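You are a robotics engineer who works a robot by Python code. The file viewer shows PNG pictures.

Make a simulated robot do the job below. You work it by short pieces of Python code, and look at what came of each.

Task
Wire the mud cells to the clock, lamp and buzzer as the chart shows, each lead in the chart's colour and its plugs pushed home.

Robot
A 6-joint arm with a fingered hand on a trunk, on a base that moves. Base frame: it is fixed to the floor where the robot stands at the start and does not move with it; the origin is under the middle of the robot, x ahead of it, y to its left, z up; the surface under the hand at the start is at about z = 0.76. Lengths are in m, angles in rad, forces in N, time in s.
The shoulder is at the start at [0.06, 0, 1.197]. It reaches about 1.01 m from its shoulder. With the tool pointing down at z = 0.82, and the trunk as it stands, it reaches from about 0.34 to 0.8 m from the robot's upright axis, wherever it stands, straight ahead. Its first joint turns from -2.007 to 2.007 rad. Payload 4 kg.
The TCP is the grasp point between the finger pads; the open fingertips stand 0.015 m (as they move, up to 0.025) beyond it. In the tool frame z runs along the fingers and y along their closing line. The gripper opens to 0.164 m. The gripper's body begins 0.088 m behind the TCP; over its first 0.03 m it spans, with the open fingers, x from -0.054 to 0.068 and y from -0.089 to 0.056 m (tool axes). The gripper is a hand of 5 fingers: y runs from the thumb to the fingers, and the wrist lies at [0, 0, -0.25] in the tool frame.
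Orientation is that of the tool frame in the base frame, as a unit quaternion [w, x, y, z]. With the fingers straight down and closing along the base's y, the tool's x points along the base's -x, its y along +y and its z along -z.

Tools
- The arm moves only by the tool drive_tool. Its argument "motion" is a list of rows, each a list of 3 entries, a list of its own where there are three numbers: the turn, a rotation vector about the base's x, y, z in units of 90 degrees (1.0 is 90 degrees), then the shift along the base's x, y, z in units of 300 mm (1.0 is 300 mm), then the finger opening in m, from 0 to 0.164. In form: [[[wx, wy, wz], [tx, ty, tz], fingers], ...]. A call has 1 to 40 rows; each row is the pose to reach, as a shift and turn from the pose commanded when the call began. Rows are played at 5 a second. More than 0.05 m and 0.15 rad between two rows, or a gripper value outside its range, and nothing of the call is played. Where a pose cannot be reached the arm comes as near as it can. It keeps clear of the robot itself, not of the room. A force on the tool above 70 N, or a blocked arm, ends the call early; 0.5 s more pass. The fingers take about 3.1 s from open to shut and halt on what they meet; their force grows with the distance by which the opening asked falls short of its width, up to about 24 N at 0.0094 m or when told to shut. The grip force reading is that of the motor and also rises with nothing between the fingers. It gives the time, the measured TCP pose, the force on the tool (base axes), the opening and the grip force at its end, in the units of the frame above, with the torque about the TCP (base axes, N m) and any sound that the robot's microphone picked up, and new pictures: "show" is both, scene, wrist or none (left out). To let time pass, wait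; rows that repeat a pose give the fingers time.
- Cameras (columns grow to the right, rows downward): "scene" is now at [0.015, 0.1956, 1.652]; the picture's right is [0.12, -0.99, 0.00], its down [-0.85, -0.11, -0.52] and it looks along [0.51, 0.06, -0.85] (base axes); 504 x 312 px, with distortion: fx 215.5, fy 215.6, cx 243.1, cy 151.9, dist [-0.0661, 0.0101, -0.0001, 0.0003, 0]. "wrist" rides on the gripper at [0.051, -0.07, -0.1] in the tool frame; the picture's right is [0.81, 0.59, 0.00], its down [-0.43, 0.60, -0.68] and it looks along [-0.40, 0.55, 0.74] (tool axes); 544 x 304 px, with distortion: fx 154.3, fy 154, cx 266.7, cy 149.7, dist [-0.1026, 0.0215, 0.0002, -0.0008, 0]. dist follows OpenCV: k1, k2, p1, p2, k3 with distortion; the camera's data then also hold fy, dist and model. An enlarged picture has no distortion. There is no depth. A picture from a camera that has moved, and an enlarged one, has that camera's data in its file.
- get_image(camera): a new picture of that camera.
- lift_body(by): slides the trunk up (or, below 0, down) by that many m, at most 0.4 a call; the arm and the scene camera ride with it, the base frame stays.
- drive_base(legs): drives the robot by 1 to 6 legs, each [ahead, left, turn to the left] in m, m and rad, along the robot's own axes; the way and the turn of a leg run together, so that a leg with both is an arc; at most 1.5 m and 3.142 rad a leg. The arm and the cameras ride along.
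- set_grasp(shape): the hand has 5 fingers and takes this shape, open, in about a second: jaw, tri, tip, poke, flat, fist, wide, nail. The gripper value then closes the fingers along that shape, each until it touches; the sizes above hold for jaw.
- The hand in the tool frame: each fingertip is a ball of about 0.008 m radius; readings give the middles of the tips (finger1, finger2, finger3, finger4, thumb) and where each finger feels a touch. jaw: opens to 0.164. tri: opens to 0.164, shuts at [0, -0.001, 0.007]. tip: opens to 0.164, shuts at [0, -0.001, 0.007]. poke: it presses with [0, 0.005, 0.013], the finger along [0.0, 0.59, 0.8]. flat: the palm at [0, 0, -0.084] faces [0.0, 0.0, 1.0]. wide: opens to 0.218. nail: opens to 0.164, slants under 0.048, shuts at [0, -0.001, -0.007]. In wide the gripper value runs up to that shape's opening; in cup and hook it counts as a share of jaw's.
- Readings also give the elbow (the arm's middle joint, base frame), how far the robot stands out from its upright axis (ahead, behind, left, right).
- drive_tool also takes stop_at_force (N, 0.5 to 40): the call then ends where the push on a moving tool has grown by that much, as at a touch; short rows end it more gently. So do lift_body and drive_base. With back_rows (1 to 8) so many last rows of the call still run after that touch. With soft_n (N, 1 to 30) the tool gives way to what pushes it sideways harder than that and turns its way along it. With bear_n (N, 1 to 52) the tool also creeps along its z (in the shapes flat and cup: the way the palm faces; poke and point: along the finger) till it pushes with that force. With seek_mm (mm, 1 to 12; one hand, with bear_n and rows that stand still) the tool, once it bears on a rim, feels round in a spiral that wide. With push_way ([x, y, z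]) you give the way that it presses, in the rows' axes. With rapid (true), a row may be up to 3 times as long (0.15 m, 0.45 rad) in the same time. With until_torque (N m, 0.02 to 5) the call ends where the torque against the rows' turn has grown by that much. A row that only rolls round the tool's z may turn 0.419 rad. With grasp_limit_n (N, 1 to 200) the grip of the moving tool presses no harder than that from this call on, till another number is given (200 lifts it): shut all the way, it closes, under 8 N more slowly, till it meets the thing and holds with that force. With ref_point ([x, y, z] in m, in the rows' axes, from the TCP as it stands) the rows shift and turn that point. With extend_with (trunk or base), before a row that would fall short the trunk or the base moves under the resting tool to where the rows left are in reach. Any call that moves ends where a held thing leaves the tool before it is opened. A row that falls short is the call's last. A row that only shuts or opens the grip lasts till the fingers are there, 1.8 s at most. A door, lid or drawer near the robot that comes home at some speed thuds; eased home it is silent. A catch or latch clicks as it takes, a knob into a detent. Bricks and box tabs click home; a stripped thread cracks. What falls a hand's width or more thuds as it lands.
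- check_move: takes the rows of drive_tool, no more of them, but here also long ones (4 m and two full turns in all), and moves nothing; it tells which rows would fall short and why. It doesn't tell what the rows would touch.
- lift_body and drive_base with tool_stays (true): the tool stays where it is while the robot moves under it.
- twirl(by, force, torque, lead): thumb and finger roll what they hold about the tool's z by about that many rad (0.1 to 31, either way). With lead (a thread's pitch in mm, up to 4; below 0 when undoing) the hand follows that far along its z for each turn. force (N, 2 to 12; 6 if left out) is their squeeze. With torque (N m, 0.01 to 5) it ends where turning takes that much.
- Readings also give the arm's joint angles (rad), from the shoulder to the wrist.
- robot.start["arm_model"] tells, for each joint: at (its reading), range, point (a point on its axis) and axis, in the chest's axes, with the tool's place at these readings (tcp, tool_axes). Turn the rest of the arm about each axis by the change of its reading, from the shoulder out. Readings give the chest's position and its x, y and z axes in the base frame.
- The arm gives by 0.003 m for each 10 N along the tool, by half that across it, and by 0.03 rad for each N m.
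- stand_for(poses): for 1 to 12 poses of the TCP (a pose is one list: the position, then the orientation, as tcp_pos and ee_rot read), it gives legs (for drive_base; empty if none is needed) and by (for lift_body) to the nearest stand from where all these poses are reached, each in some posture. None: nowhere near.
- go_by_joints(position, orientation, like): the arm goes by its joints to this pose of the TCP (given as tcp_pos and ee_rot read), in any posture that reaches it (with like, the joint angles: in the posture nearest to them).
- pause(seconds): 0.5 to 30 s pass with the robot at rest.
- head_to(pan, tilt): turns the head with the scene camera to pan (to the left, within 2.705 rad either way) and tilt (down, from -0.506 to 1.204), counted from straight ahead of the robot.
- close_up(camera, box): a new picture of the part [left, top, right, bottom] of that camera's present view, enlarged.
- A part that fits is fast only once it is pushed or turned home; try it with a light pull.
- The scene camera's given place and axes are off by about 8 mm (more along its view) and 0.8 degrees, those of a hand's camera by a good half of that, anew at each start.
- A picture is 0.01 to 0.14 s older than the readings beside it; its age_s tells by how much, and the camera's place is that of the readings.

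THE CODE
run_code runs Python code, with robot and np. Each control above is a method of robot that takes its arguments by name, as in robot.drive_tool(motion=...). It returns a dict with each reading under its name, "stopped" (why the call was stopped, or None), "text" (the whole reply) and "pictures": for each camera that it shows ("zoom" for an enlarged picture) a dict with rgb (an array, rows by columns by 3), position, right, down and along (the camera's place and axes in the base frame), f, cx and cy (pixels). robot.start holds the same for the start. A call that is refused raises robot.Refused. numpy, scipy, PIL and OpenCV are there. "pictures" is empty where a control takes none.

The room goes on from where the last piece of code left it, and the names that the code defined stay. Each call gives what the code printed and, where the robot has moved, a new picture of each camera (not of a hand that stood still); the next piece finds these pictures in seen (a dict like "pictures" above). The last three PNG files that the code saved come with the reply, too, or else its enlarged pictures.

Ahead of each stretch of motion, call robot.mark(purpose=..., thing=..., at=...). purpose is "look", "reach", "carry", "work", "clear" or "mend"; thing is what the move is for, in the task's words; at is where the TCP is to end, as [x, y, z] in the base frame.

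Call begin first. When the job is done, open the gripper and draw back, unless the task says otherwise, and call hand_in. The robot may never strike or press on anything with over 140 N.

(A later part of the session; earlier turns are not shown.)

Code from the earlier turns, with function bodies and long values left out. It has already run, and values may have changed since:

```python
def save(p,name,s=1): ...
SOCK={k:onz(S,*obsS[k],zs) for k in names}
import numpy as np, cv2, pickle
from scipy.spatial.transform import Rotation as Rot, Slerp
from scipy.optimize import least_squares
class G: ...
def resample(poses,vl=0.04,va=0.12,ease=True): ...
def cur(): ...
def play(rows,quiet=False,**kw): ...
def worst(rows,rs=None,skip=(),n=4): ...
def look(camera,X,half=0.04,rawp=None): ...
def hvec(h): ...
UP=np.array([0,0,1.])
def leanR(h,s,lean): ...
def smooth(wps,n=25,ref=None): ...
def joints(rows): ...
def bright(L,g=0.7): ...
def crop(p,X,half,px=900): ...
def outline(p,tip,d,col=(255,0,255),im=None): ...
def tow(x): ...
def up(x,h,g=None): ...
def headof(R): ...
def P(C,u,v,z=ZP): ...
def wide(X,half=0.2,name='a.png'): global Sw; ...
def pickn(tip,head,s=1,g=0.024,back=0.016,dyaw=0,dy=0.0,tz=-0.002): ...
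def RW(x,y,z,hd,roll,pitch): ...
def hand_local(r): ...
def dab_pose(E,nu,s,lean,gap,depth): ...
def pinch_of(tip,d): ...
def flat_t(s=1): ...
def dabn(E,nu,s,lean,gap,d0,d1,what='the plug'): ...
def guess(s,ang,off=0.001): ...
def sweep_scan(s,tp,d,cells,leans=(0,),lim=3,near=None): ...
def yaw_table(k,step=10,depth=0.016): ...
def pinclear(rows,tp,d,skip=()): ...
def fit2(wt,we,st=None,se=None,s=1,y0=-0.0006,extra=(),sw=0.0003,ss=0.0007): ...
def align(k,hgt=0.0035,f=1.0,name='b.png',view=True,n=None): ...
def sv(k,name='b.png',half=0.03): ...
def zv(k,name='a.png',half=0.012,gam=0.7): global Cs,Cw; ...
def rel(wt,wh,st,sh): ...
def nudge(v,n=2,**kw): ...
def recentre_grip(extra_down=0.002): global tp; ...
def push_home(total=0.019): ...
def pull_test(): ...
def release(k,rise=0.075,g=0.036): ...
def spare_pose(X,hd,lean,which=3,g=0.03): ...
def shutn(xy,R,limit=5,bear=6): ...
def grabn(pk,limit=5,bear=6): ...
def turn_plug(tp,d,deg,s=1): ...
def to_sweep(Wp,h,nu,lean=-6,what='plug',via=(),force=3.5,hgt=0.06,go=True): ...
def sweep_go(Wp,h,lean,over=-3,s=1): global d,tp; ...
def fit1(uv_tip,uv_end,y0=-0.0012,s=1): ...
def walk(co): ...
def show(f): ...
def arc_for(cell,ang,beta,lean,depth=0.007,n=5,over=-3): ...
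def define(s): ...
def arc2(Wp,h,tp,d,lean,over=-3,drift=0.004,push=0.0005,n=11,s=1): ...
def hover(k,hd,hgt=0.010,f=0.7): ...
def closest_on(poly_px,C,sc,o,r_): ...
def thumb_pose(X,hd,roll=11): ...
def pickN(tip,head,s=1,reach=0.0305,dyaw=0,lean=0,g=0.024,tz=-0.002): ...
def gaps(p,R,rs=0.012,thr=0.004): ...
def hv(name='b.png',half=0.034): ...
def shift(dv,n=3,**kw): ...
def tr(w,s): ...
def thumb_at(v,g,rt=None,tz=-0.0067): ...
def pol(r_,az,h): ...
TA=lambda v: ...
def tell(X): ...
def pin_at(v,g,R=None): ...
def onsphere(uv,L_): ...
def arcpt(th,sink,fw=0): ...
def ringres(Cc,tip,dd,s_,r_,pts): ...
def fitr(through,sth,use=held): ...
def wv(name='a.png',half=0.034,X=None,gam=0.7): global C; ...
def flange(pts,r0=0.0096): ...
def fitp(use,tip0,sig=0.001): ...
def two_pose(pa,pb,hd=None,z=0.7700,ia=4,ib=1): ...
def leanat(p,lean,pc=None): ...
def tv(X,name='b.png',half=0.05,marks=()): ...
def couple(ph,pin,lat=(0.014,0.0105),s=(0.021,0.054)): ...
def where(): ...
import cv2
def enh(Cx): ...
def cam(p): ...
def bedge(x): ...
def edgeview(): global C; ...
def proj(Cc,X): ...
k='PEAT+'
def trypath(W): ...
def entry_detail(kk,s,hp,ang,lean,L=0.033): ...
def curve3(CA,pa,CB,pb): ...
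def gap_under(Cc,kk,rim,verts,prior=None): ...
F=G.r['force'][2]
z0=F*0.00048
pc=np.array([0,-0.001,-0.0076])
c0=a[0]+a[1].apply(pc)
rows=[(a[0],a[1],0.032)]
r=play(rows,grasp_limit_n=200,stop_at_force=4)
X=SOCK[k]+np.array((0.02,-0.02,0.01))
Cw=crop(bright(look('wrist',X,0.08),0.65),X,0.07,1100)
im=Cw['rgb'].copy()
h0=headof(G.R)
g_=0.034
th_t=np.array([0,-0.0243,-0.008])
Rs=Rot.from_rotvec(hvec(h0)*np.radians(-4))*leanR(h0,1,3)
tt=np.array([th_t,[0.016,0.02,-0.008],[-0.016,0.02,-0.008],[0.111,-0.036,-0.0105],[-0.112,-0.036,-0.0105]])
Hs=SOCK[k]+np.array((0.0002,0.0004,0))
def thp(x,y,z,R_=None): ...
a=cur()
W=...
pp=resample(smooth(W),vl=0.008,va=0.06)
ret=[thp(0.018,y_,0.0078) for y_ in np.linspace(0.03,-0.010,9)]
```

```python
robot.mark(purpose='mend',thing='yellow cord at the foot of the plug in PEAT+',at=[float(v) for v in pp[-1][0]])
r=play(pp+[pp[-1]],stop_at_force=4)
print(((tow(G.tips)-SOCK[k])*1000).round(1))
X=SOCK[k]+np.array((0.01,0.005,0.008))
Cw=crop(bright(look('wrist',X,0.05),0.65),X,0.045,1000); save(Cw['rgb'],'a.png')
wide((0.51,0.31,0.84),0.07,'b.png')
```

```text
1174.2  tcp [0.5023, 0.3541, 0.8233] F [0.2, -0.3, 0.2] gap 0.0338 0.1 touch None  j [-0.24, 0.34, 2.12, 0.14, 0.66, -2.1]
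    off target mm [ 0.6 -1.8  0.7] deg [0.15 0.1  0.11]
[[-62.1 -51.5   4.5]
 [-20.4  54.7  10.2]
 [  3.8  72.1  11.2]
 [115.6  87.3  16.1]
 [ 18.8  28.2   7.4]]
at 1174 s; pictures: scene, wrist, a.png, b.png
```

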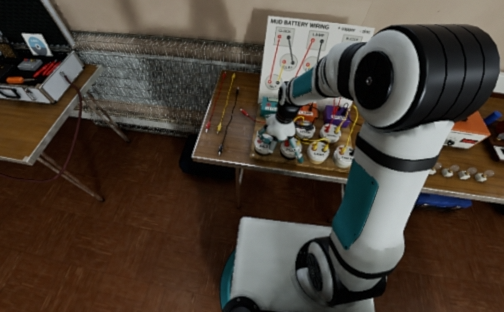

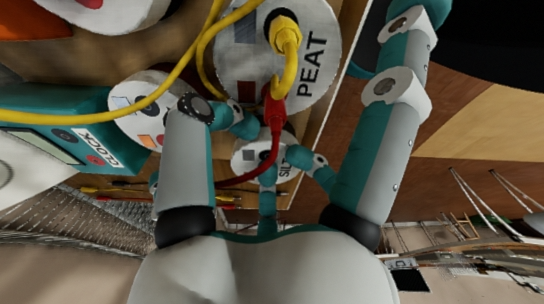

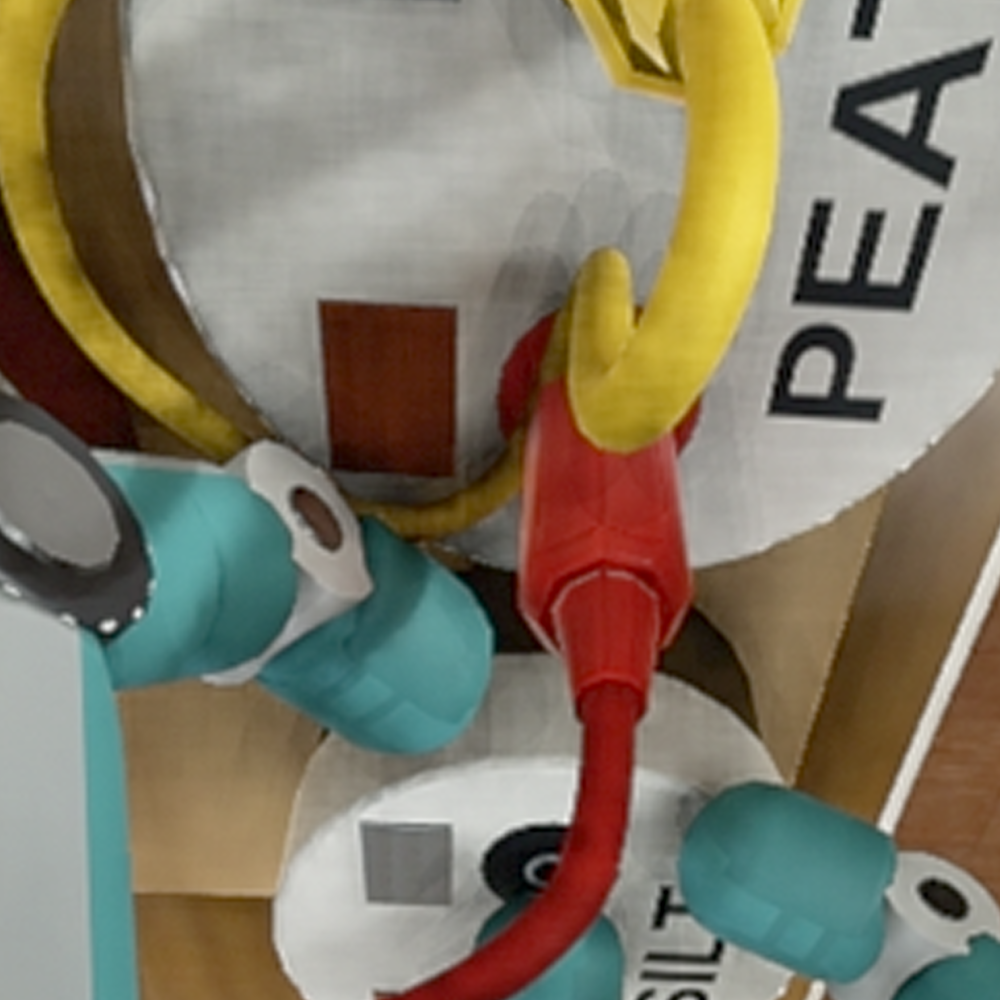

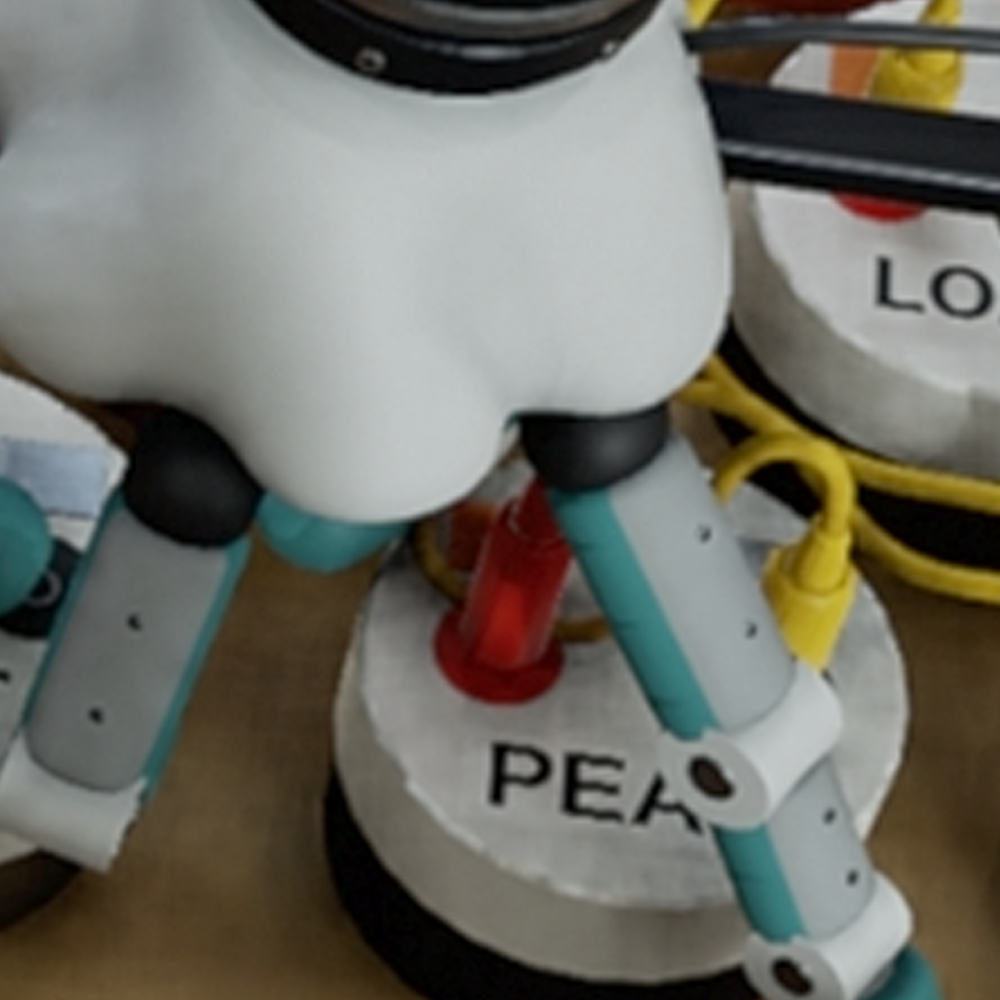

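```python
a=cur()
rows=[(a[0]+np.array((dx,dy,-0.0003)),a[1],a[2]) for dx,dy in ((0.0,-0.003),(0.002,-0.007),(0.005,-0.011),(0.009,-0.015),(0.013,-0.019),(0.017,-0.023),(0.020,-0.026),(0.020,-0.026))]
robot.mark(purpose='mend',thing='sweep the yellow cord from under the plug in PEAT+',at=[float(v) for v in rows[-1][0]])
r=play(rows,stop_at_force=4)
print(((tow(G.tips)-SOCK[k])*1000).round(1))
X=SOCK[k]+np.array((0.01,0.0,0.008))
Cw=crop(bright(look('wrist',X,0.05),0.65),X,0.045,1000); save(Cw['rgb'],'a.png')
wide((0.51,0.30,0.84),0.07,'b.png')
```

```text
1176.0  tcp [0.5215, 0.3283, 0.822] F [0.6, 0.0, -1.0] gap 0.0344 0.1 touch [None, None, None, None, [0.0058, -0.0254, -0.0016]]  j [-0.18, 0.37, 2.08, 0.14, 0.68, -2.16]
    off target mm [-0.2 -1.6 -0.3] deg [0.26 0.14 0.12]
[[-42.9 -77.3   3.1]
 [ -1.5  28.8   8.2]
 [ 22.   47.1  10. ]
 [134.8  61.5  14.8]
 [ 38.    2.4   6.1]]
at 1176 s; pictures: scene, wrist, a.png, b.png
```

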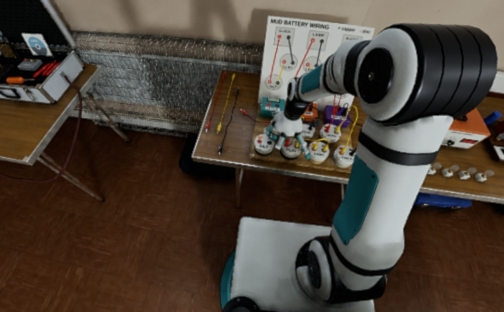

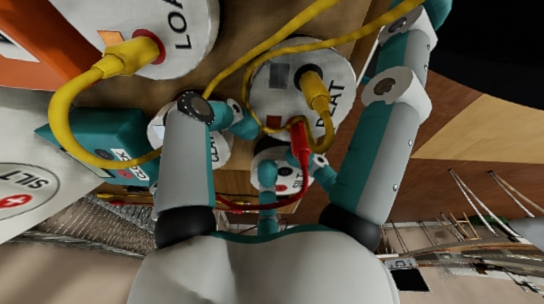

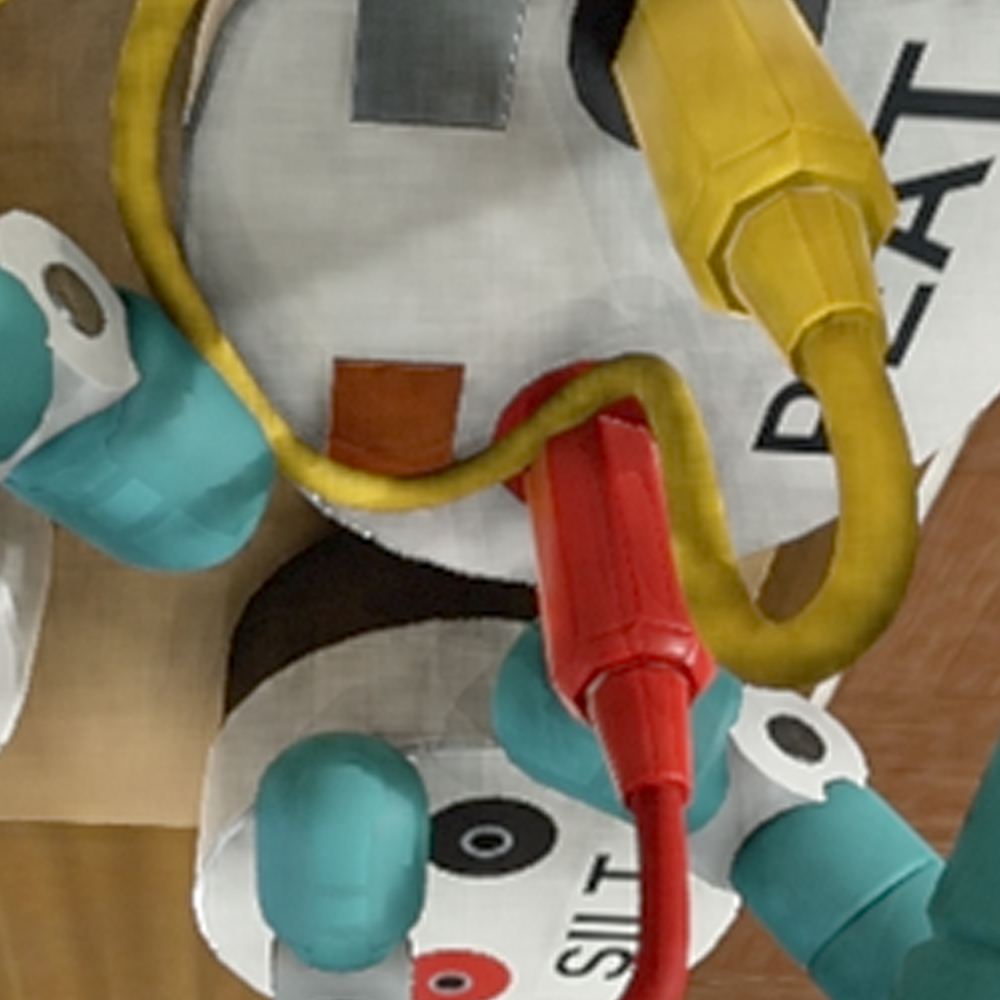

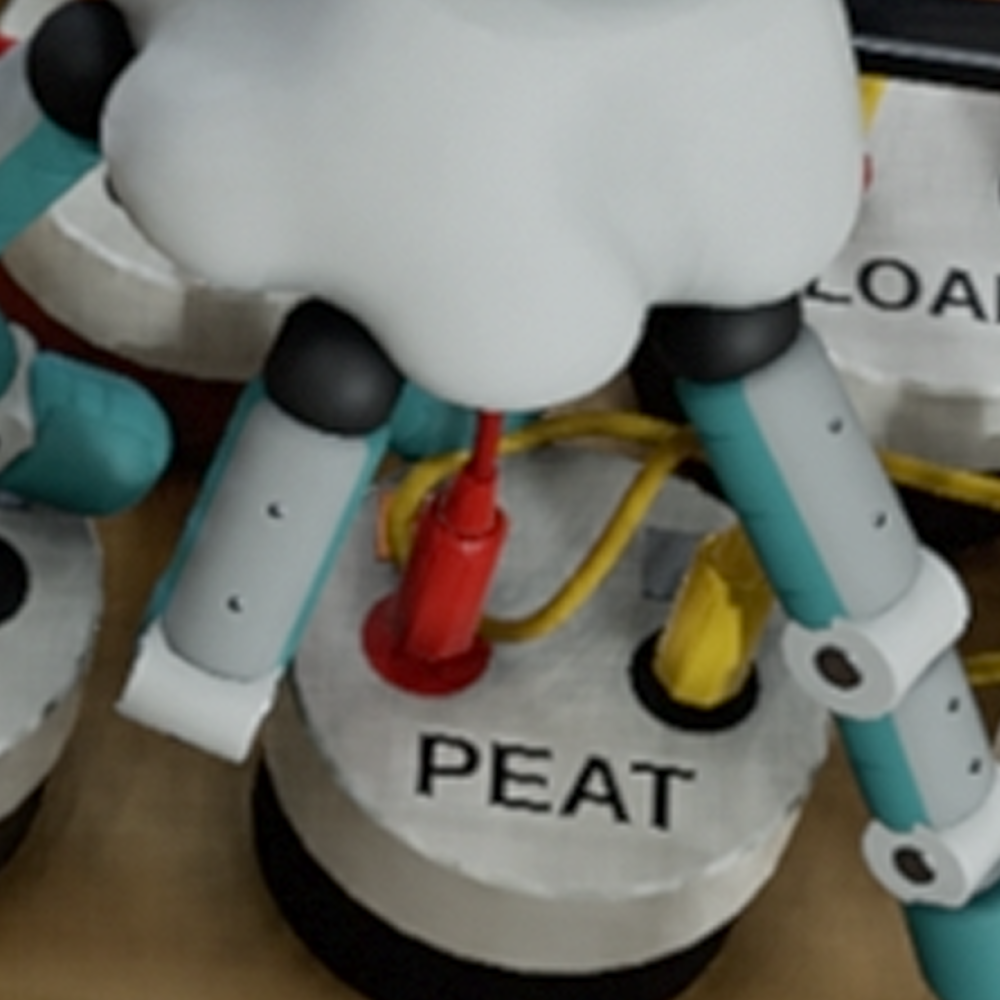

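```python
Sx=dict(Sw)
Hw=P(Cw,575,433,0.821); Hs_=P(Sw,427,645,0.821); print(((Hw-SOCK[k])*1000).round(1),((Hs_-SOCK[k])*1000).round(1))
Q=np.array([P(Cw,*p_,0.821)[:2] for p_ in ((495,440),(510,400),(545,372),(590,360),(505,485))])
so=least_squares(lambda c: np.linalg.norm(Q-c,axis=1)-0.0093,SOCK[k][:2],x_scale=1e-3);Hw=np.r_[so.x,0.821];print(((Hw-SOCK[k])*1000).round(1),so.fun)
Sx['position']=np.array(Sw['position'])+Hw-Hs_
hc=[(600,420),(500,445),(420,480),(398,520),(405,560),(440,600),(485,627),(520,630),(570,600),(620,520),(665,450)]
for w_,(X_,e_) in zip([(230,370),(320,475),(400,492),(470,475),(520,445),(570,405),(620,375),(655,375),(680,430),(705,540)],curve3(Cw,[(230,370),(320,475),(400,492),(470,475),(520,445),(570,405),(620,375),(655,375),(680,430),(705,540)],Sx,hc)):
    v=(np.array(X_)-Hw)*1000; print(w_,v.round(0),'r',np.hypot(*v[:2]).round(1),e_)
for z_ in (0.002,0.006,0.01): print(z_,[np.round((P(Cw,*w_,0.821+z_)-Hw)[:2]*1000,1).tolist() for w_ in ((470,475),(520,445),(570,405),(620,375))])
```

```text
[ 2.5 -1.5 -0. ] [-1.   0.9 -0. ]
[ 0.7 -0.6 -0. ] [-0.0002  0.0001  0.0001 -0.0001  0.    ]
(230, 370) [ 33. -10.   5.] r 34.4 0.0
(320, 475) [26. -6. 13.] r 26.6 0.0
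(400, 492) [18.  5.  2.] r 18.6 0.0
(470, 475) [11.  3.  2.] r 11.3 0.0
(520, 445) [ 7. -1.  2.] r 7.0 0.0
(570, 405) [ 3. -6.  3.] r 6.7 0.0
(620, 375) [ -0. -11.   6.] r 11.0 0.0
(655, 375) [ -0. -17.  14.] r 17.0 0.2
(680, 430) [ -0. -18.  21.] r 18.0 0.0
(705, 540) [  1. -21.  36.] r 21.1 0.0
0.002 [[11.3, 2.8], [7.1, -0.9], [3.2, -5.6], [-0.7, -8.9]]
0.006 [[11.9, -0.5], [7.9, -4.1], [4.1, -8.5], [0.4, -11.7]]
0.01 [[12.6, -3.8], [8.7, -7.2], [5.1, -11.4], [1.5, -14.5]]
at 1176 s; pictures: none, as the robot has not moved
```

```python
a=cur(); T0=tow(G.tips)[4]-Hw; print((T0*1000).round(1))
pts=[(0.033,0.010,0.0075),(0.026,0.019,0.0078),(0.019,0.020,0.0076),(0.0160,0.015,0.0074),(0.0158,0.009,0.0074),(0.0158,0.003,0.0074),(0.0158,-0.003,0.0074),(0.0158,-0.009,0.0074),(0.016,-0.014,0.0074),(0.016,-0.014,0.0074)]
rows=[(a[0]+np.array(p_)-T0,a[1],a[2]) for p_ in pts]
robot.mark(purpose='mend',thing='sweep the yellow cord from under the plug in PEAT+',at=[float(v) for v in rows[-1][0]])
r=play(rows,stop_at_force=4)
print(((tow(G.tips)-SOCK[k])*1000).round(1))
X=SOCK[k]+np.array((0.005,-0.005,0.008))
Cw=crop(bright(look('wrist',X,0.05),0.65),X,0.04,1000); save(Cw['rgb'],'a.png')
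wide((0.51,0.30,0.84),0.07,'b.png')
```

```text
[37.2  3.   6.1]
1178.0 STOP stopped in row 5: the force on the tool changed by as much as was aske tcp [0.5043, 0.3458, 0.8231] F [0.7, 0.6, 0.9] gap 0.034 0.0 touch None  j [-0.22, 0.34, 2.12, 0.14, 0.67, -2.12]
    off target mm [ 3.9 32.9 -0.5] deg [ 0.04  0.07 -0.03]
[[-60.4 -59.6   4.5]
 [-18.7  46.4   9.3]
 [  4.9  64.6  11. ]
 [117.6  78.7  15.9]
 [ 20.7  19.9   7.3]]
at 1178 s; pictures: scene, wrist, a.png, b.png
```

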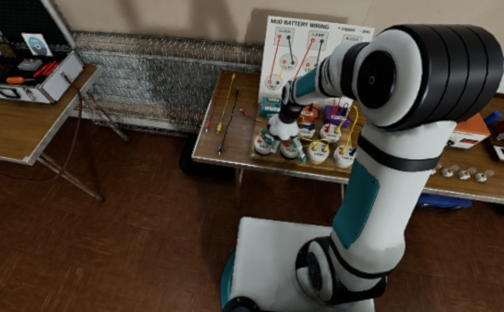

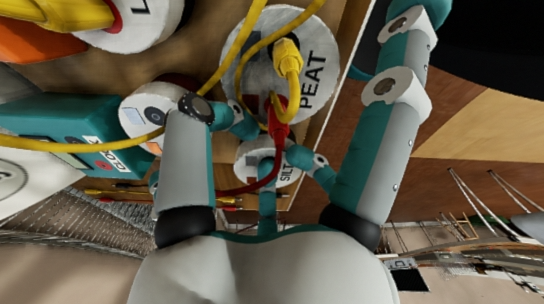

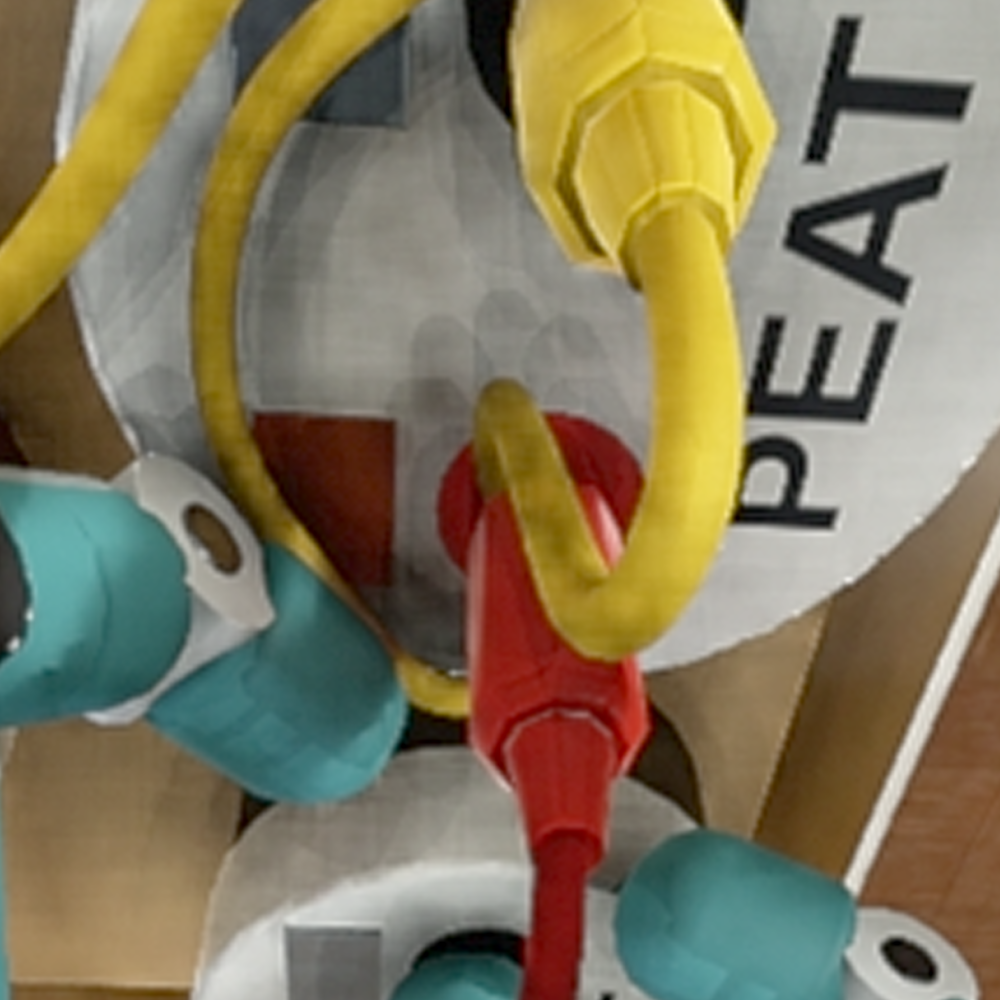

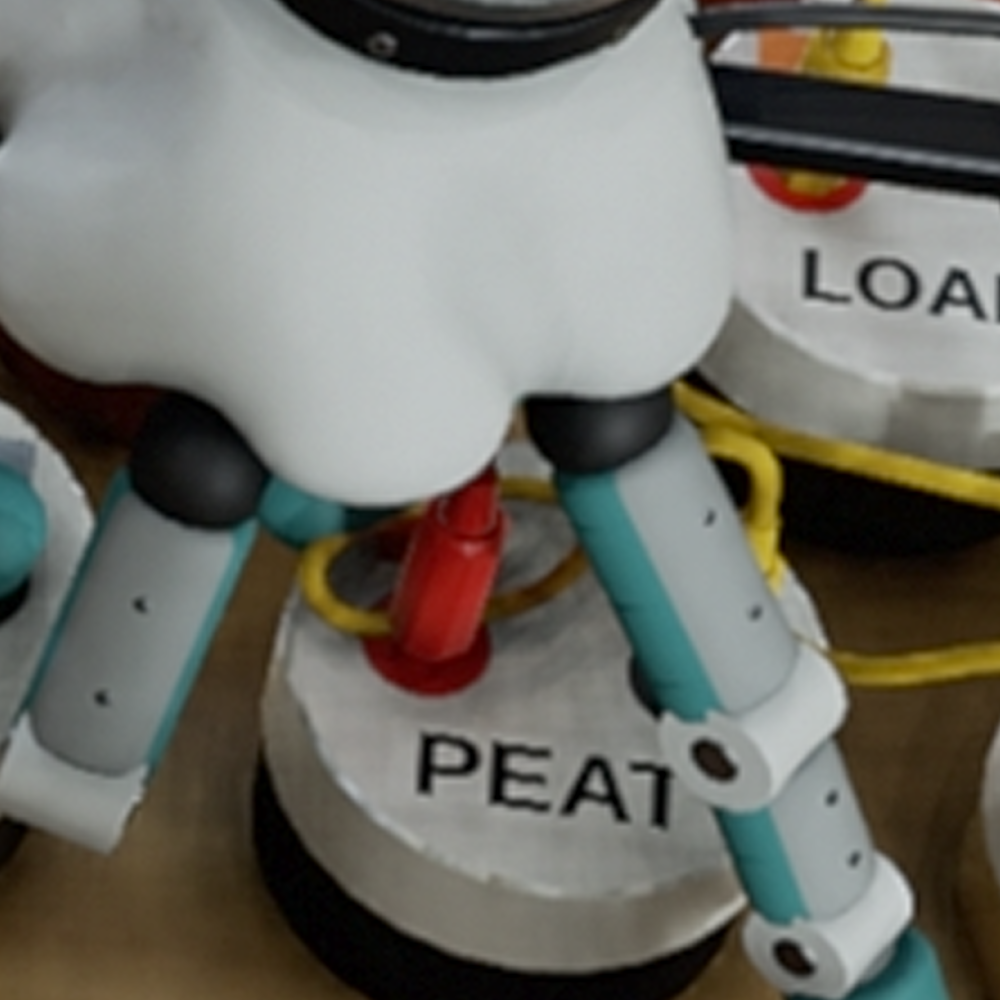

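```python
Hw=SOCK[k]+np.array((0.0005,0.0,0))
f2t=np.array([0.0155,0.0198,-0.0083]); print(G.tips.round(4).tolist())
Rf=Rot.from_rotvec(hvec(h0)*np.radians(3))*leanR(h0,1,2.5)
print('rel heights',((Rf.apply(tt)[:,2]-Rf.apply(tt[1])[2])*1000).round(1))
def f2p(x,y,z): return (Hw+np.array((x,y,z))-Rf.apply(f2t),Rf,g_)
a=cur()
W=[a,(a[0]+np.array((0.004,0.001,0.012)),a[1],g_),f2p(-0.014,0.034,0.026),f2p(-0.015,0.019,0.022),f2p(-0.015,0.0175,0.0078)]
pp=resample(smooth(W),vl=0.008,va=0.06)
push=[f2p(x_,y_,0.0078) for x_,y_ in ((-0.009,0.0175),(-0.003,0.0175),(0.003,0.0175),(0.009,0.017),(0.015,0.0155),(0.021,0.013),(0.025,0.011))]+[f2p(0.026,0.011,0.013),f2p(0.024,0.012,0.024),f2p(0.024,0.012,0.024)]
G.done.append('PEAT+'); G.spare='out'; print(worst(pp[1:],rs=g_/2+0.0076)[:4]); print(worst(push,rs=g_/2+0.0076)[:6]); G.spare='now'; G.done.remove('PEAT+')
```

```text
[[0.1132, -0.0379, -0.011], [0.0153, 0.0205, -0.0066], [-0.0145, 0.0206, -0.0068], [-0.1126, -0.0369, -0.0107], [0.0004, -0.0246, -0.007]]
rel heights [ 3.  -0.   1.4  1.3 11. ]
[(-1.1, 'PEAT', 'tip1', 7), (2.7, 'SILT', 'tip2', 7), (6.8, 'plug PEAT+', 'tip1', 7), (9.4, 'CLAY', 'spare3', 7)]
[(-2.4, 'plug LOAM+', 'fin4', 6), (-1.1, 'PEAT', 'tip1', 0), (-0.2, 'SAND', 'spare0', 5), (0.3, 'plug SAND+', 'spare0', 7)]
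at 1178 s; pictures: none, as the robot has not moved
```

```python
f2t=np.array([0.0152,0.0205,-0.0069])
Rf=Rot.from_rotvec(hvec(h0)*np.radians(3))*leanR(h0,1,2.0)
a=cur()
W=[a,(a[0]+np.array((0.004,0.001,0.012)),a[1],g_),f2p(-0.014,0.034,0.026),f2p(-0.015,0.019,0.022),f2p(-0.015,0.0175,0.0078)]
pp=resample(smooth(W),vl=0.008,va=0.06)
push=[f2p(x_,y_,0.0078) for x_,y_ in ((-0.009,0.0175),(-0.003,0.0175),(0.003,0.0175),(0.009,0.017),(0.014,0.017),(0.019,0.0165))]+[f2p(0.020,0.0165,0.013),f2p(0.019,0.017,0.024),f2p(0.019,0.017,0.024)]
G.done.append('PEAT+'); G.spare='out'; print(worst(push,rs=g_/2+0.0076)[:6]); G.spare='now'; G.done.remove('PEAT+')
robot.mark(purpose='mend',thing='push the yellow cord from under the plug in PEAT+',at=[float(v) for v in push[-1][0]])
r=play(pp+push,stop_at_force=5)
print(((tow(G.tips)-SOCK[k])*1000).round(1))
X=SOCK[k]+np.array((0.01,-0.005,0.008))
Cw=crop(bright(look('wrist',X,0.05),0.65),X,0.045,1000); save(Cw['rgb'],'a.png')
wide((0.51,0.30,0.84),0.07,'b.png')
```

```text
[(0.3, 'PEAT', 'tip1', 0), (1.9, 'plug PEAT+', 'tip1', 1), (2.0, 'SAND', 'spare0', 5), (3.3, 'plug PEAT-', 'spare0', 5)]
1182.8  tcp [0.542, 0.3156, 0.8409] F [-0.2, 0.5, -0.1] gap 0.0341 0.1 touch None  j [-0.2, 0.35, 2.05, -0.04, 0.68, -2.0]
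    off target mm [-0.8 -0.1  1.1] deg [0.37 0.01 0.07]
[[-22.3 -88.2  28.4]
 [ 18.6  16.8  24.9]
 [ 42.   35.2  26.2]
 [154.3  50.3  36.6]
 [ 58.   -9.4  28. ]]
at 1183 s; pictures: scene, wrist, a.png, b.png
```

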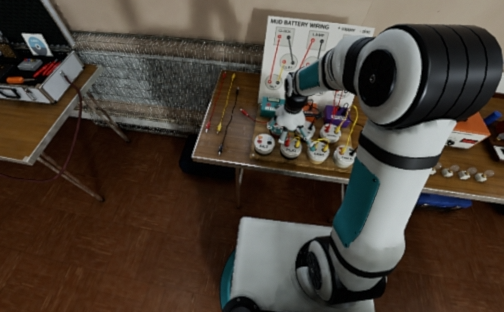

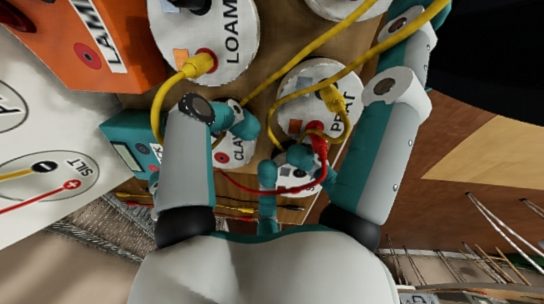

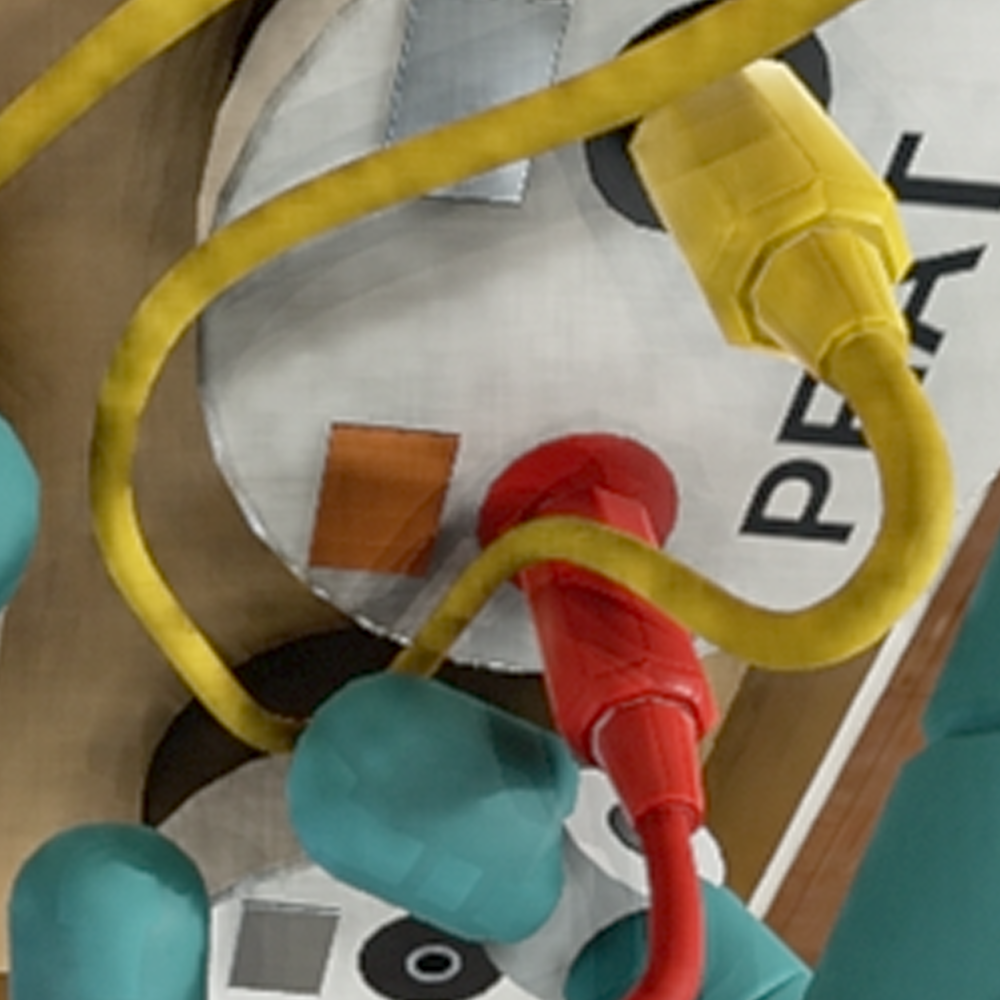

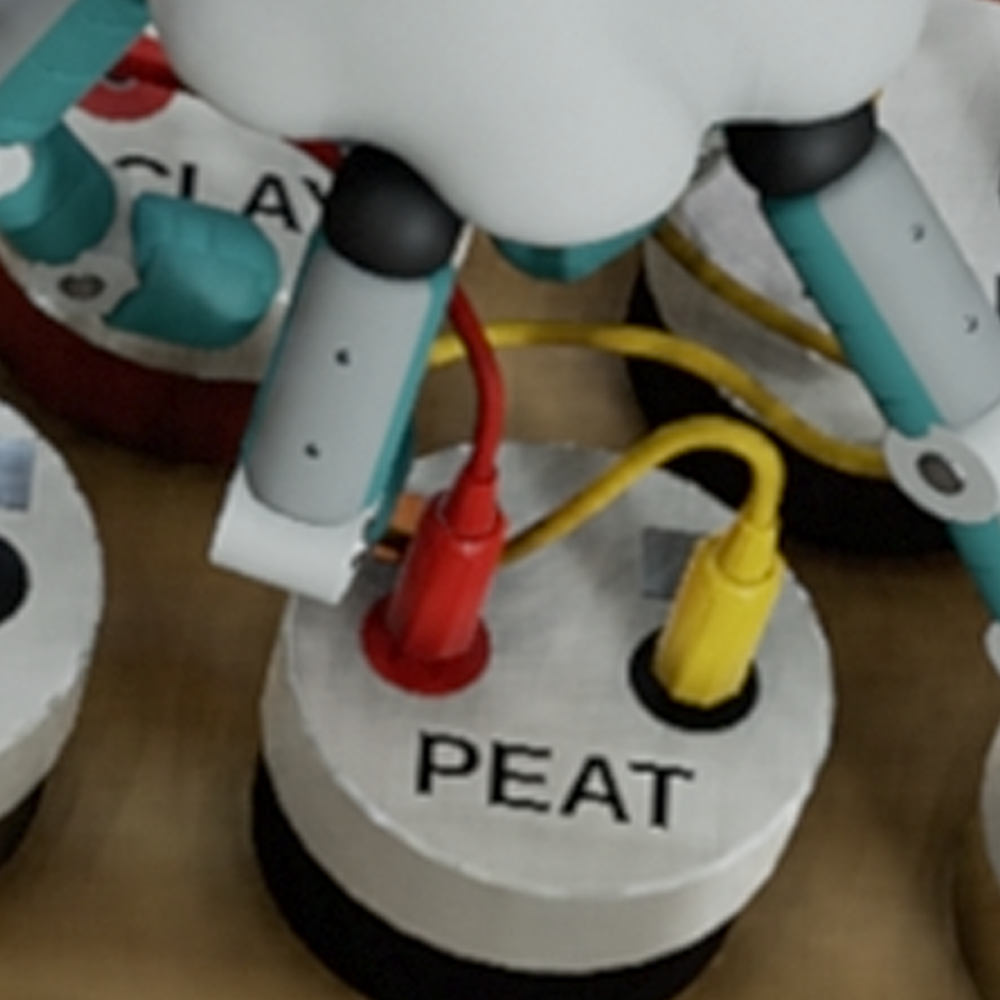

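```python
Sx=dict(Sw); Hs_=P(Sw,427,645,0.821)
Q=np.array([P(Cw,*p_,0.821)[:2] for p_ in ((478,520),(500,470),(560,437),(620,436),(665,465),(678,505),(665,545))])
so=least_squares(lambda c: np.linalg.norm(Q-c,axis=1)-0.0093,SOCK[k][:2],x_scale=1e-3);Hw=np.r_[so.x,0.821];print(((Hw-SOCK[k])*1000).round(1),(so.fun*1000).round(1))
Sx['position']=np.array(Sw['position'])+Hw-Hs_
hc=[(330,520),(380,555),(440,572),(505,555),(570,510),(650,450),(720,428),(770,470)]
wp=[(420,670),(470,590),(530,540),(600,545),(700,610),(800,640)]
for w_,(X_,e_) in zip(wp,curve3(Cw,wp,Sx,hc)):
    v=(np.array(X_)-Hw)*1000; print(w_,v.round(0),'r',np.hypot(*v[:2]).round(1),e_)
hc=[(400,380),(435,355),(520,333),(640,343),(730,380),(820,450),(885,462)]
wp=[(260,735),(170,640),(112,500),(150,320),(300,205),(550,115)]
for w_,(X_,e_) in zip(wp,curve3(Cw,wp,Sx,hc)):
    v=(np.array(X_)-Hw)*1000; print(w_,v.round(0),e_)
wide((0.498,0.287,0.84),0.04,'b.png')
im=Sw['rgb'].copy()
for kk_ in ('PEAT+','PEAT-'): im=outline(Sw,SOCK[kk_]+Hs_-SOCK[k]-UP*0.0175,-UP,im=im)
save(np.hstack([Sw['rgb'],im]),'b.png')
```

```text
[ 0.3  1.4 -0. ] [ 0.   0.3 -0.  -0.  -0.1  0.1  0.2]
(420, 670) [13. 14.  8.] r 19.3 0.1
(470, 590) [10.  5.  6.] r 11.5 0.0
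(530, 540) [ 7. -4. 11.] r 8.4 0.0
(600, 545) [  6. -15.  28.] r 16.4 0.0
(700, 610) [  4. -22.  44.] r 22.5 0.0
(800, 640) [  1. -26.  53.] r 26.1 0.0
(260, 735) [30.  5. 29.] 0.6
(170, 640) [38.  3. 18.] 0.7
(112, 500) [44. -9. 16.] 0.0
(150, 320) [ 42. -27.  19.] 0.0
(300, 205) [ 32. -39.  25.] 0.0
(550, 115) [ 18. -48.  31.] 0.1
at 1183 s; pictures: b.png
```

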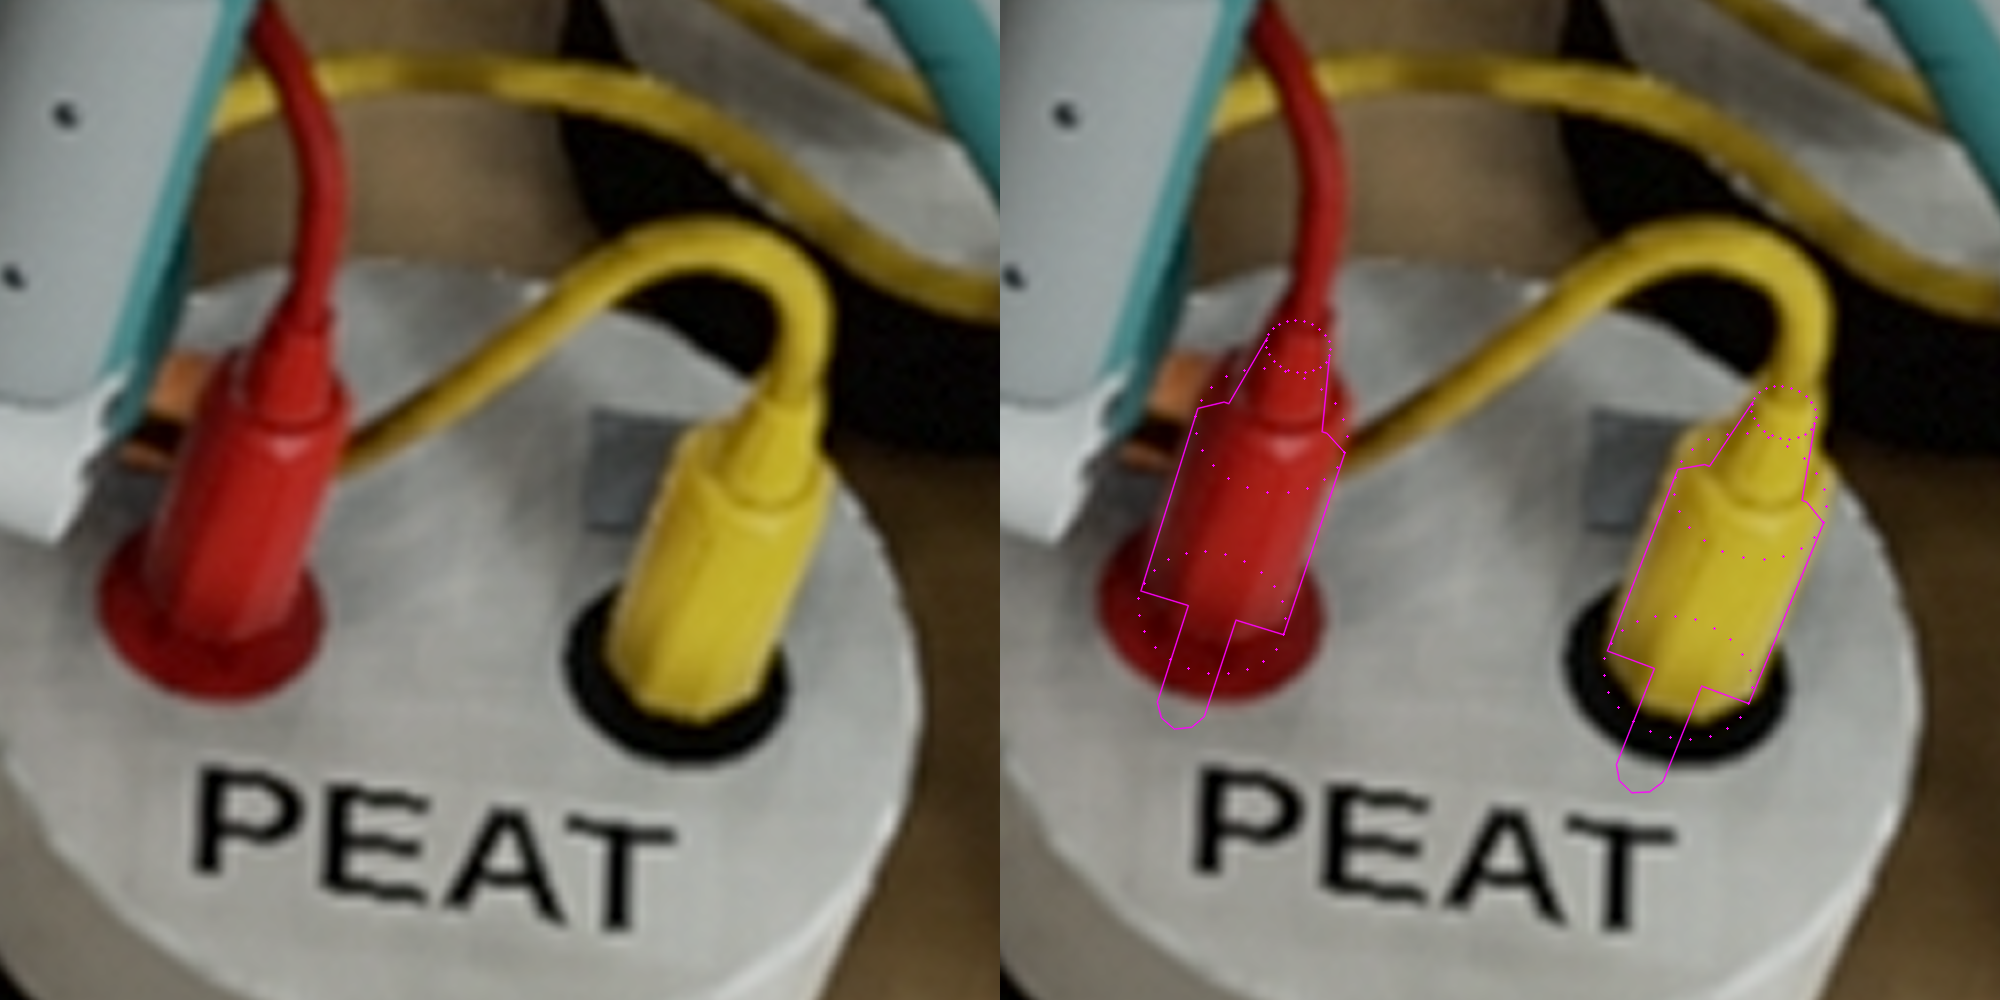

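```python
define('''
def regrip_at(kk,hd,zz,via,g=0.03,lean=0,off=(0,0,0),gam=0.7,go=True):
    """brings the open pinch round a standing plug, the tips zz mm over the flange"""
    global k
    k=kk;pc=np.array([0,-0.001,-0.0076]);R=leanR(hd,1,lean);p=SOCK[k]+np.array(off,float)+UP*zz/1000-R.apply(pc)
    a=cur();W=[a]+[(np.array(p_,float),downR(h_),g) for p_,h_ in via]+[(p+UP*0.05,R,g),(p+UP*0.02,R,g),(p,R,g)]
    pp=resample(smooth(W),vl=0.018,va=0.12)
    had=k in G.done
    if had: G.done.remove(k)
    G.spare='out';w=worst(pp[2:],rs=g/2+0.0076);G.spare='now';j=joints(pp);print(len(pp),j['err'],j['step'],j['j6'],j['j7'],w[:3])
    if had: G.done.append(k)
    if not go or j['err']>0.002 or w[0][0]<1: print('NOT MOVED');return
    robot.mark(purpose='reach',thing='upper body of the plug in '+k.replace('-','−'),at=[float(v) for v in p])
    r=play(pp[:-4]);r=play(pp[-4:]+[pp[-1]],stop_at_force=4);big(gam,z=0.02);return r
''')
end_scan((126,132,138),(0,3,-3),z=0.021)
r=regrip_at('PEAT+',132,26.5,[((0.535,0.318,0.885),216),((0.52,0.315,0.93),190),((0.502,0.309,0.93),140)],g=0.032)
wide((0.51,0.32,0.86),0.1,'b.png')
```

```text
126/+0: 4(SAND,spare3) | 126/+3: 8(SAND,spare3) | 126/-3: 1(SAND,spare3) | 132/+0: 10(LOAM,spare3) | 132/+3: 12(plug PEAT-,fin4) | 132/-3: 8(LOAM,spare3) | 138/+0: 3(LOAM,spare3) | 138/+3: 7(LOAM,spare3) | 138/-3: -0(LOAM,spare3)
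20 0.0 [0.01, 0.03, 0.02, 0.02, 0.06, 0.12] (np.float64(0.71), np.float64(0.94)) (np.float64(-2.0), np.float64(-0.54)) [(11.7, 'plug PEAT-', 'tip4', 16), (18.2, 'PEAT', 'tip2', 17), (23.9, 'SILT', 'tip1', 17)]
1186.4  tcp [0.4994, 0.307, 0.8962] F [-0.6, 0.1, -0.1] gap 0.0324 0.0 touch None  j [-0.19, 0.18, 2.11, -0.01, 0.85, -0.57]
    off target mm [-0.2  0.2 -0.1] deg [-0.3  -0.12  0.24]
1189.0  tcp [0.499, 0.3063, 0.841] F [-0.4, 0.1, -0.2] gap 0.0328 0.1 touch None  j [-0.19, 0.28, 2.15, -0.0, 0.71, -0.54]
    off target mm [-0.1 -0.   1.1] deg [-0.15 -0.06 -0.01]
at 1189 s; pictures: scene, wrist, a.png, b.png
```

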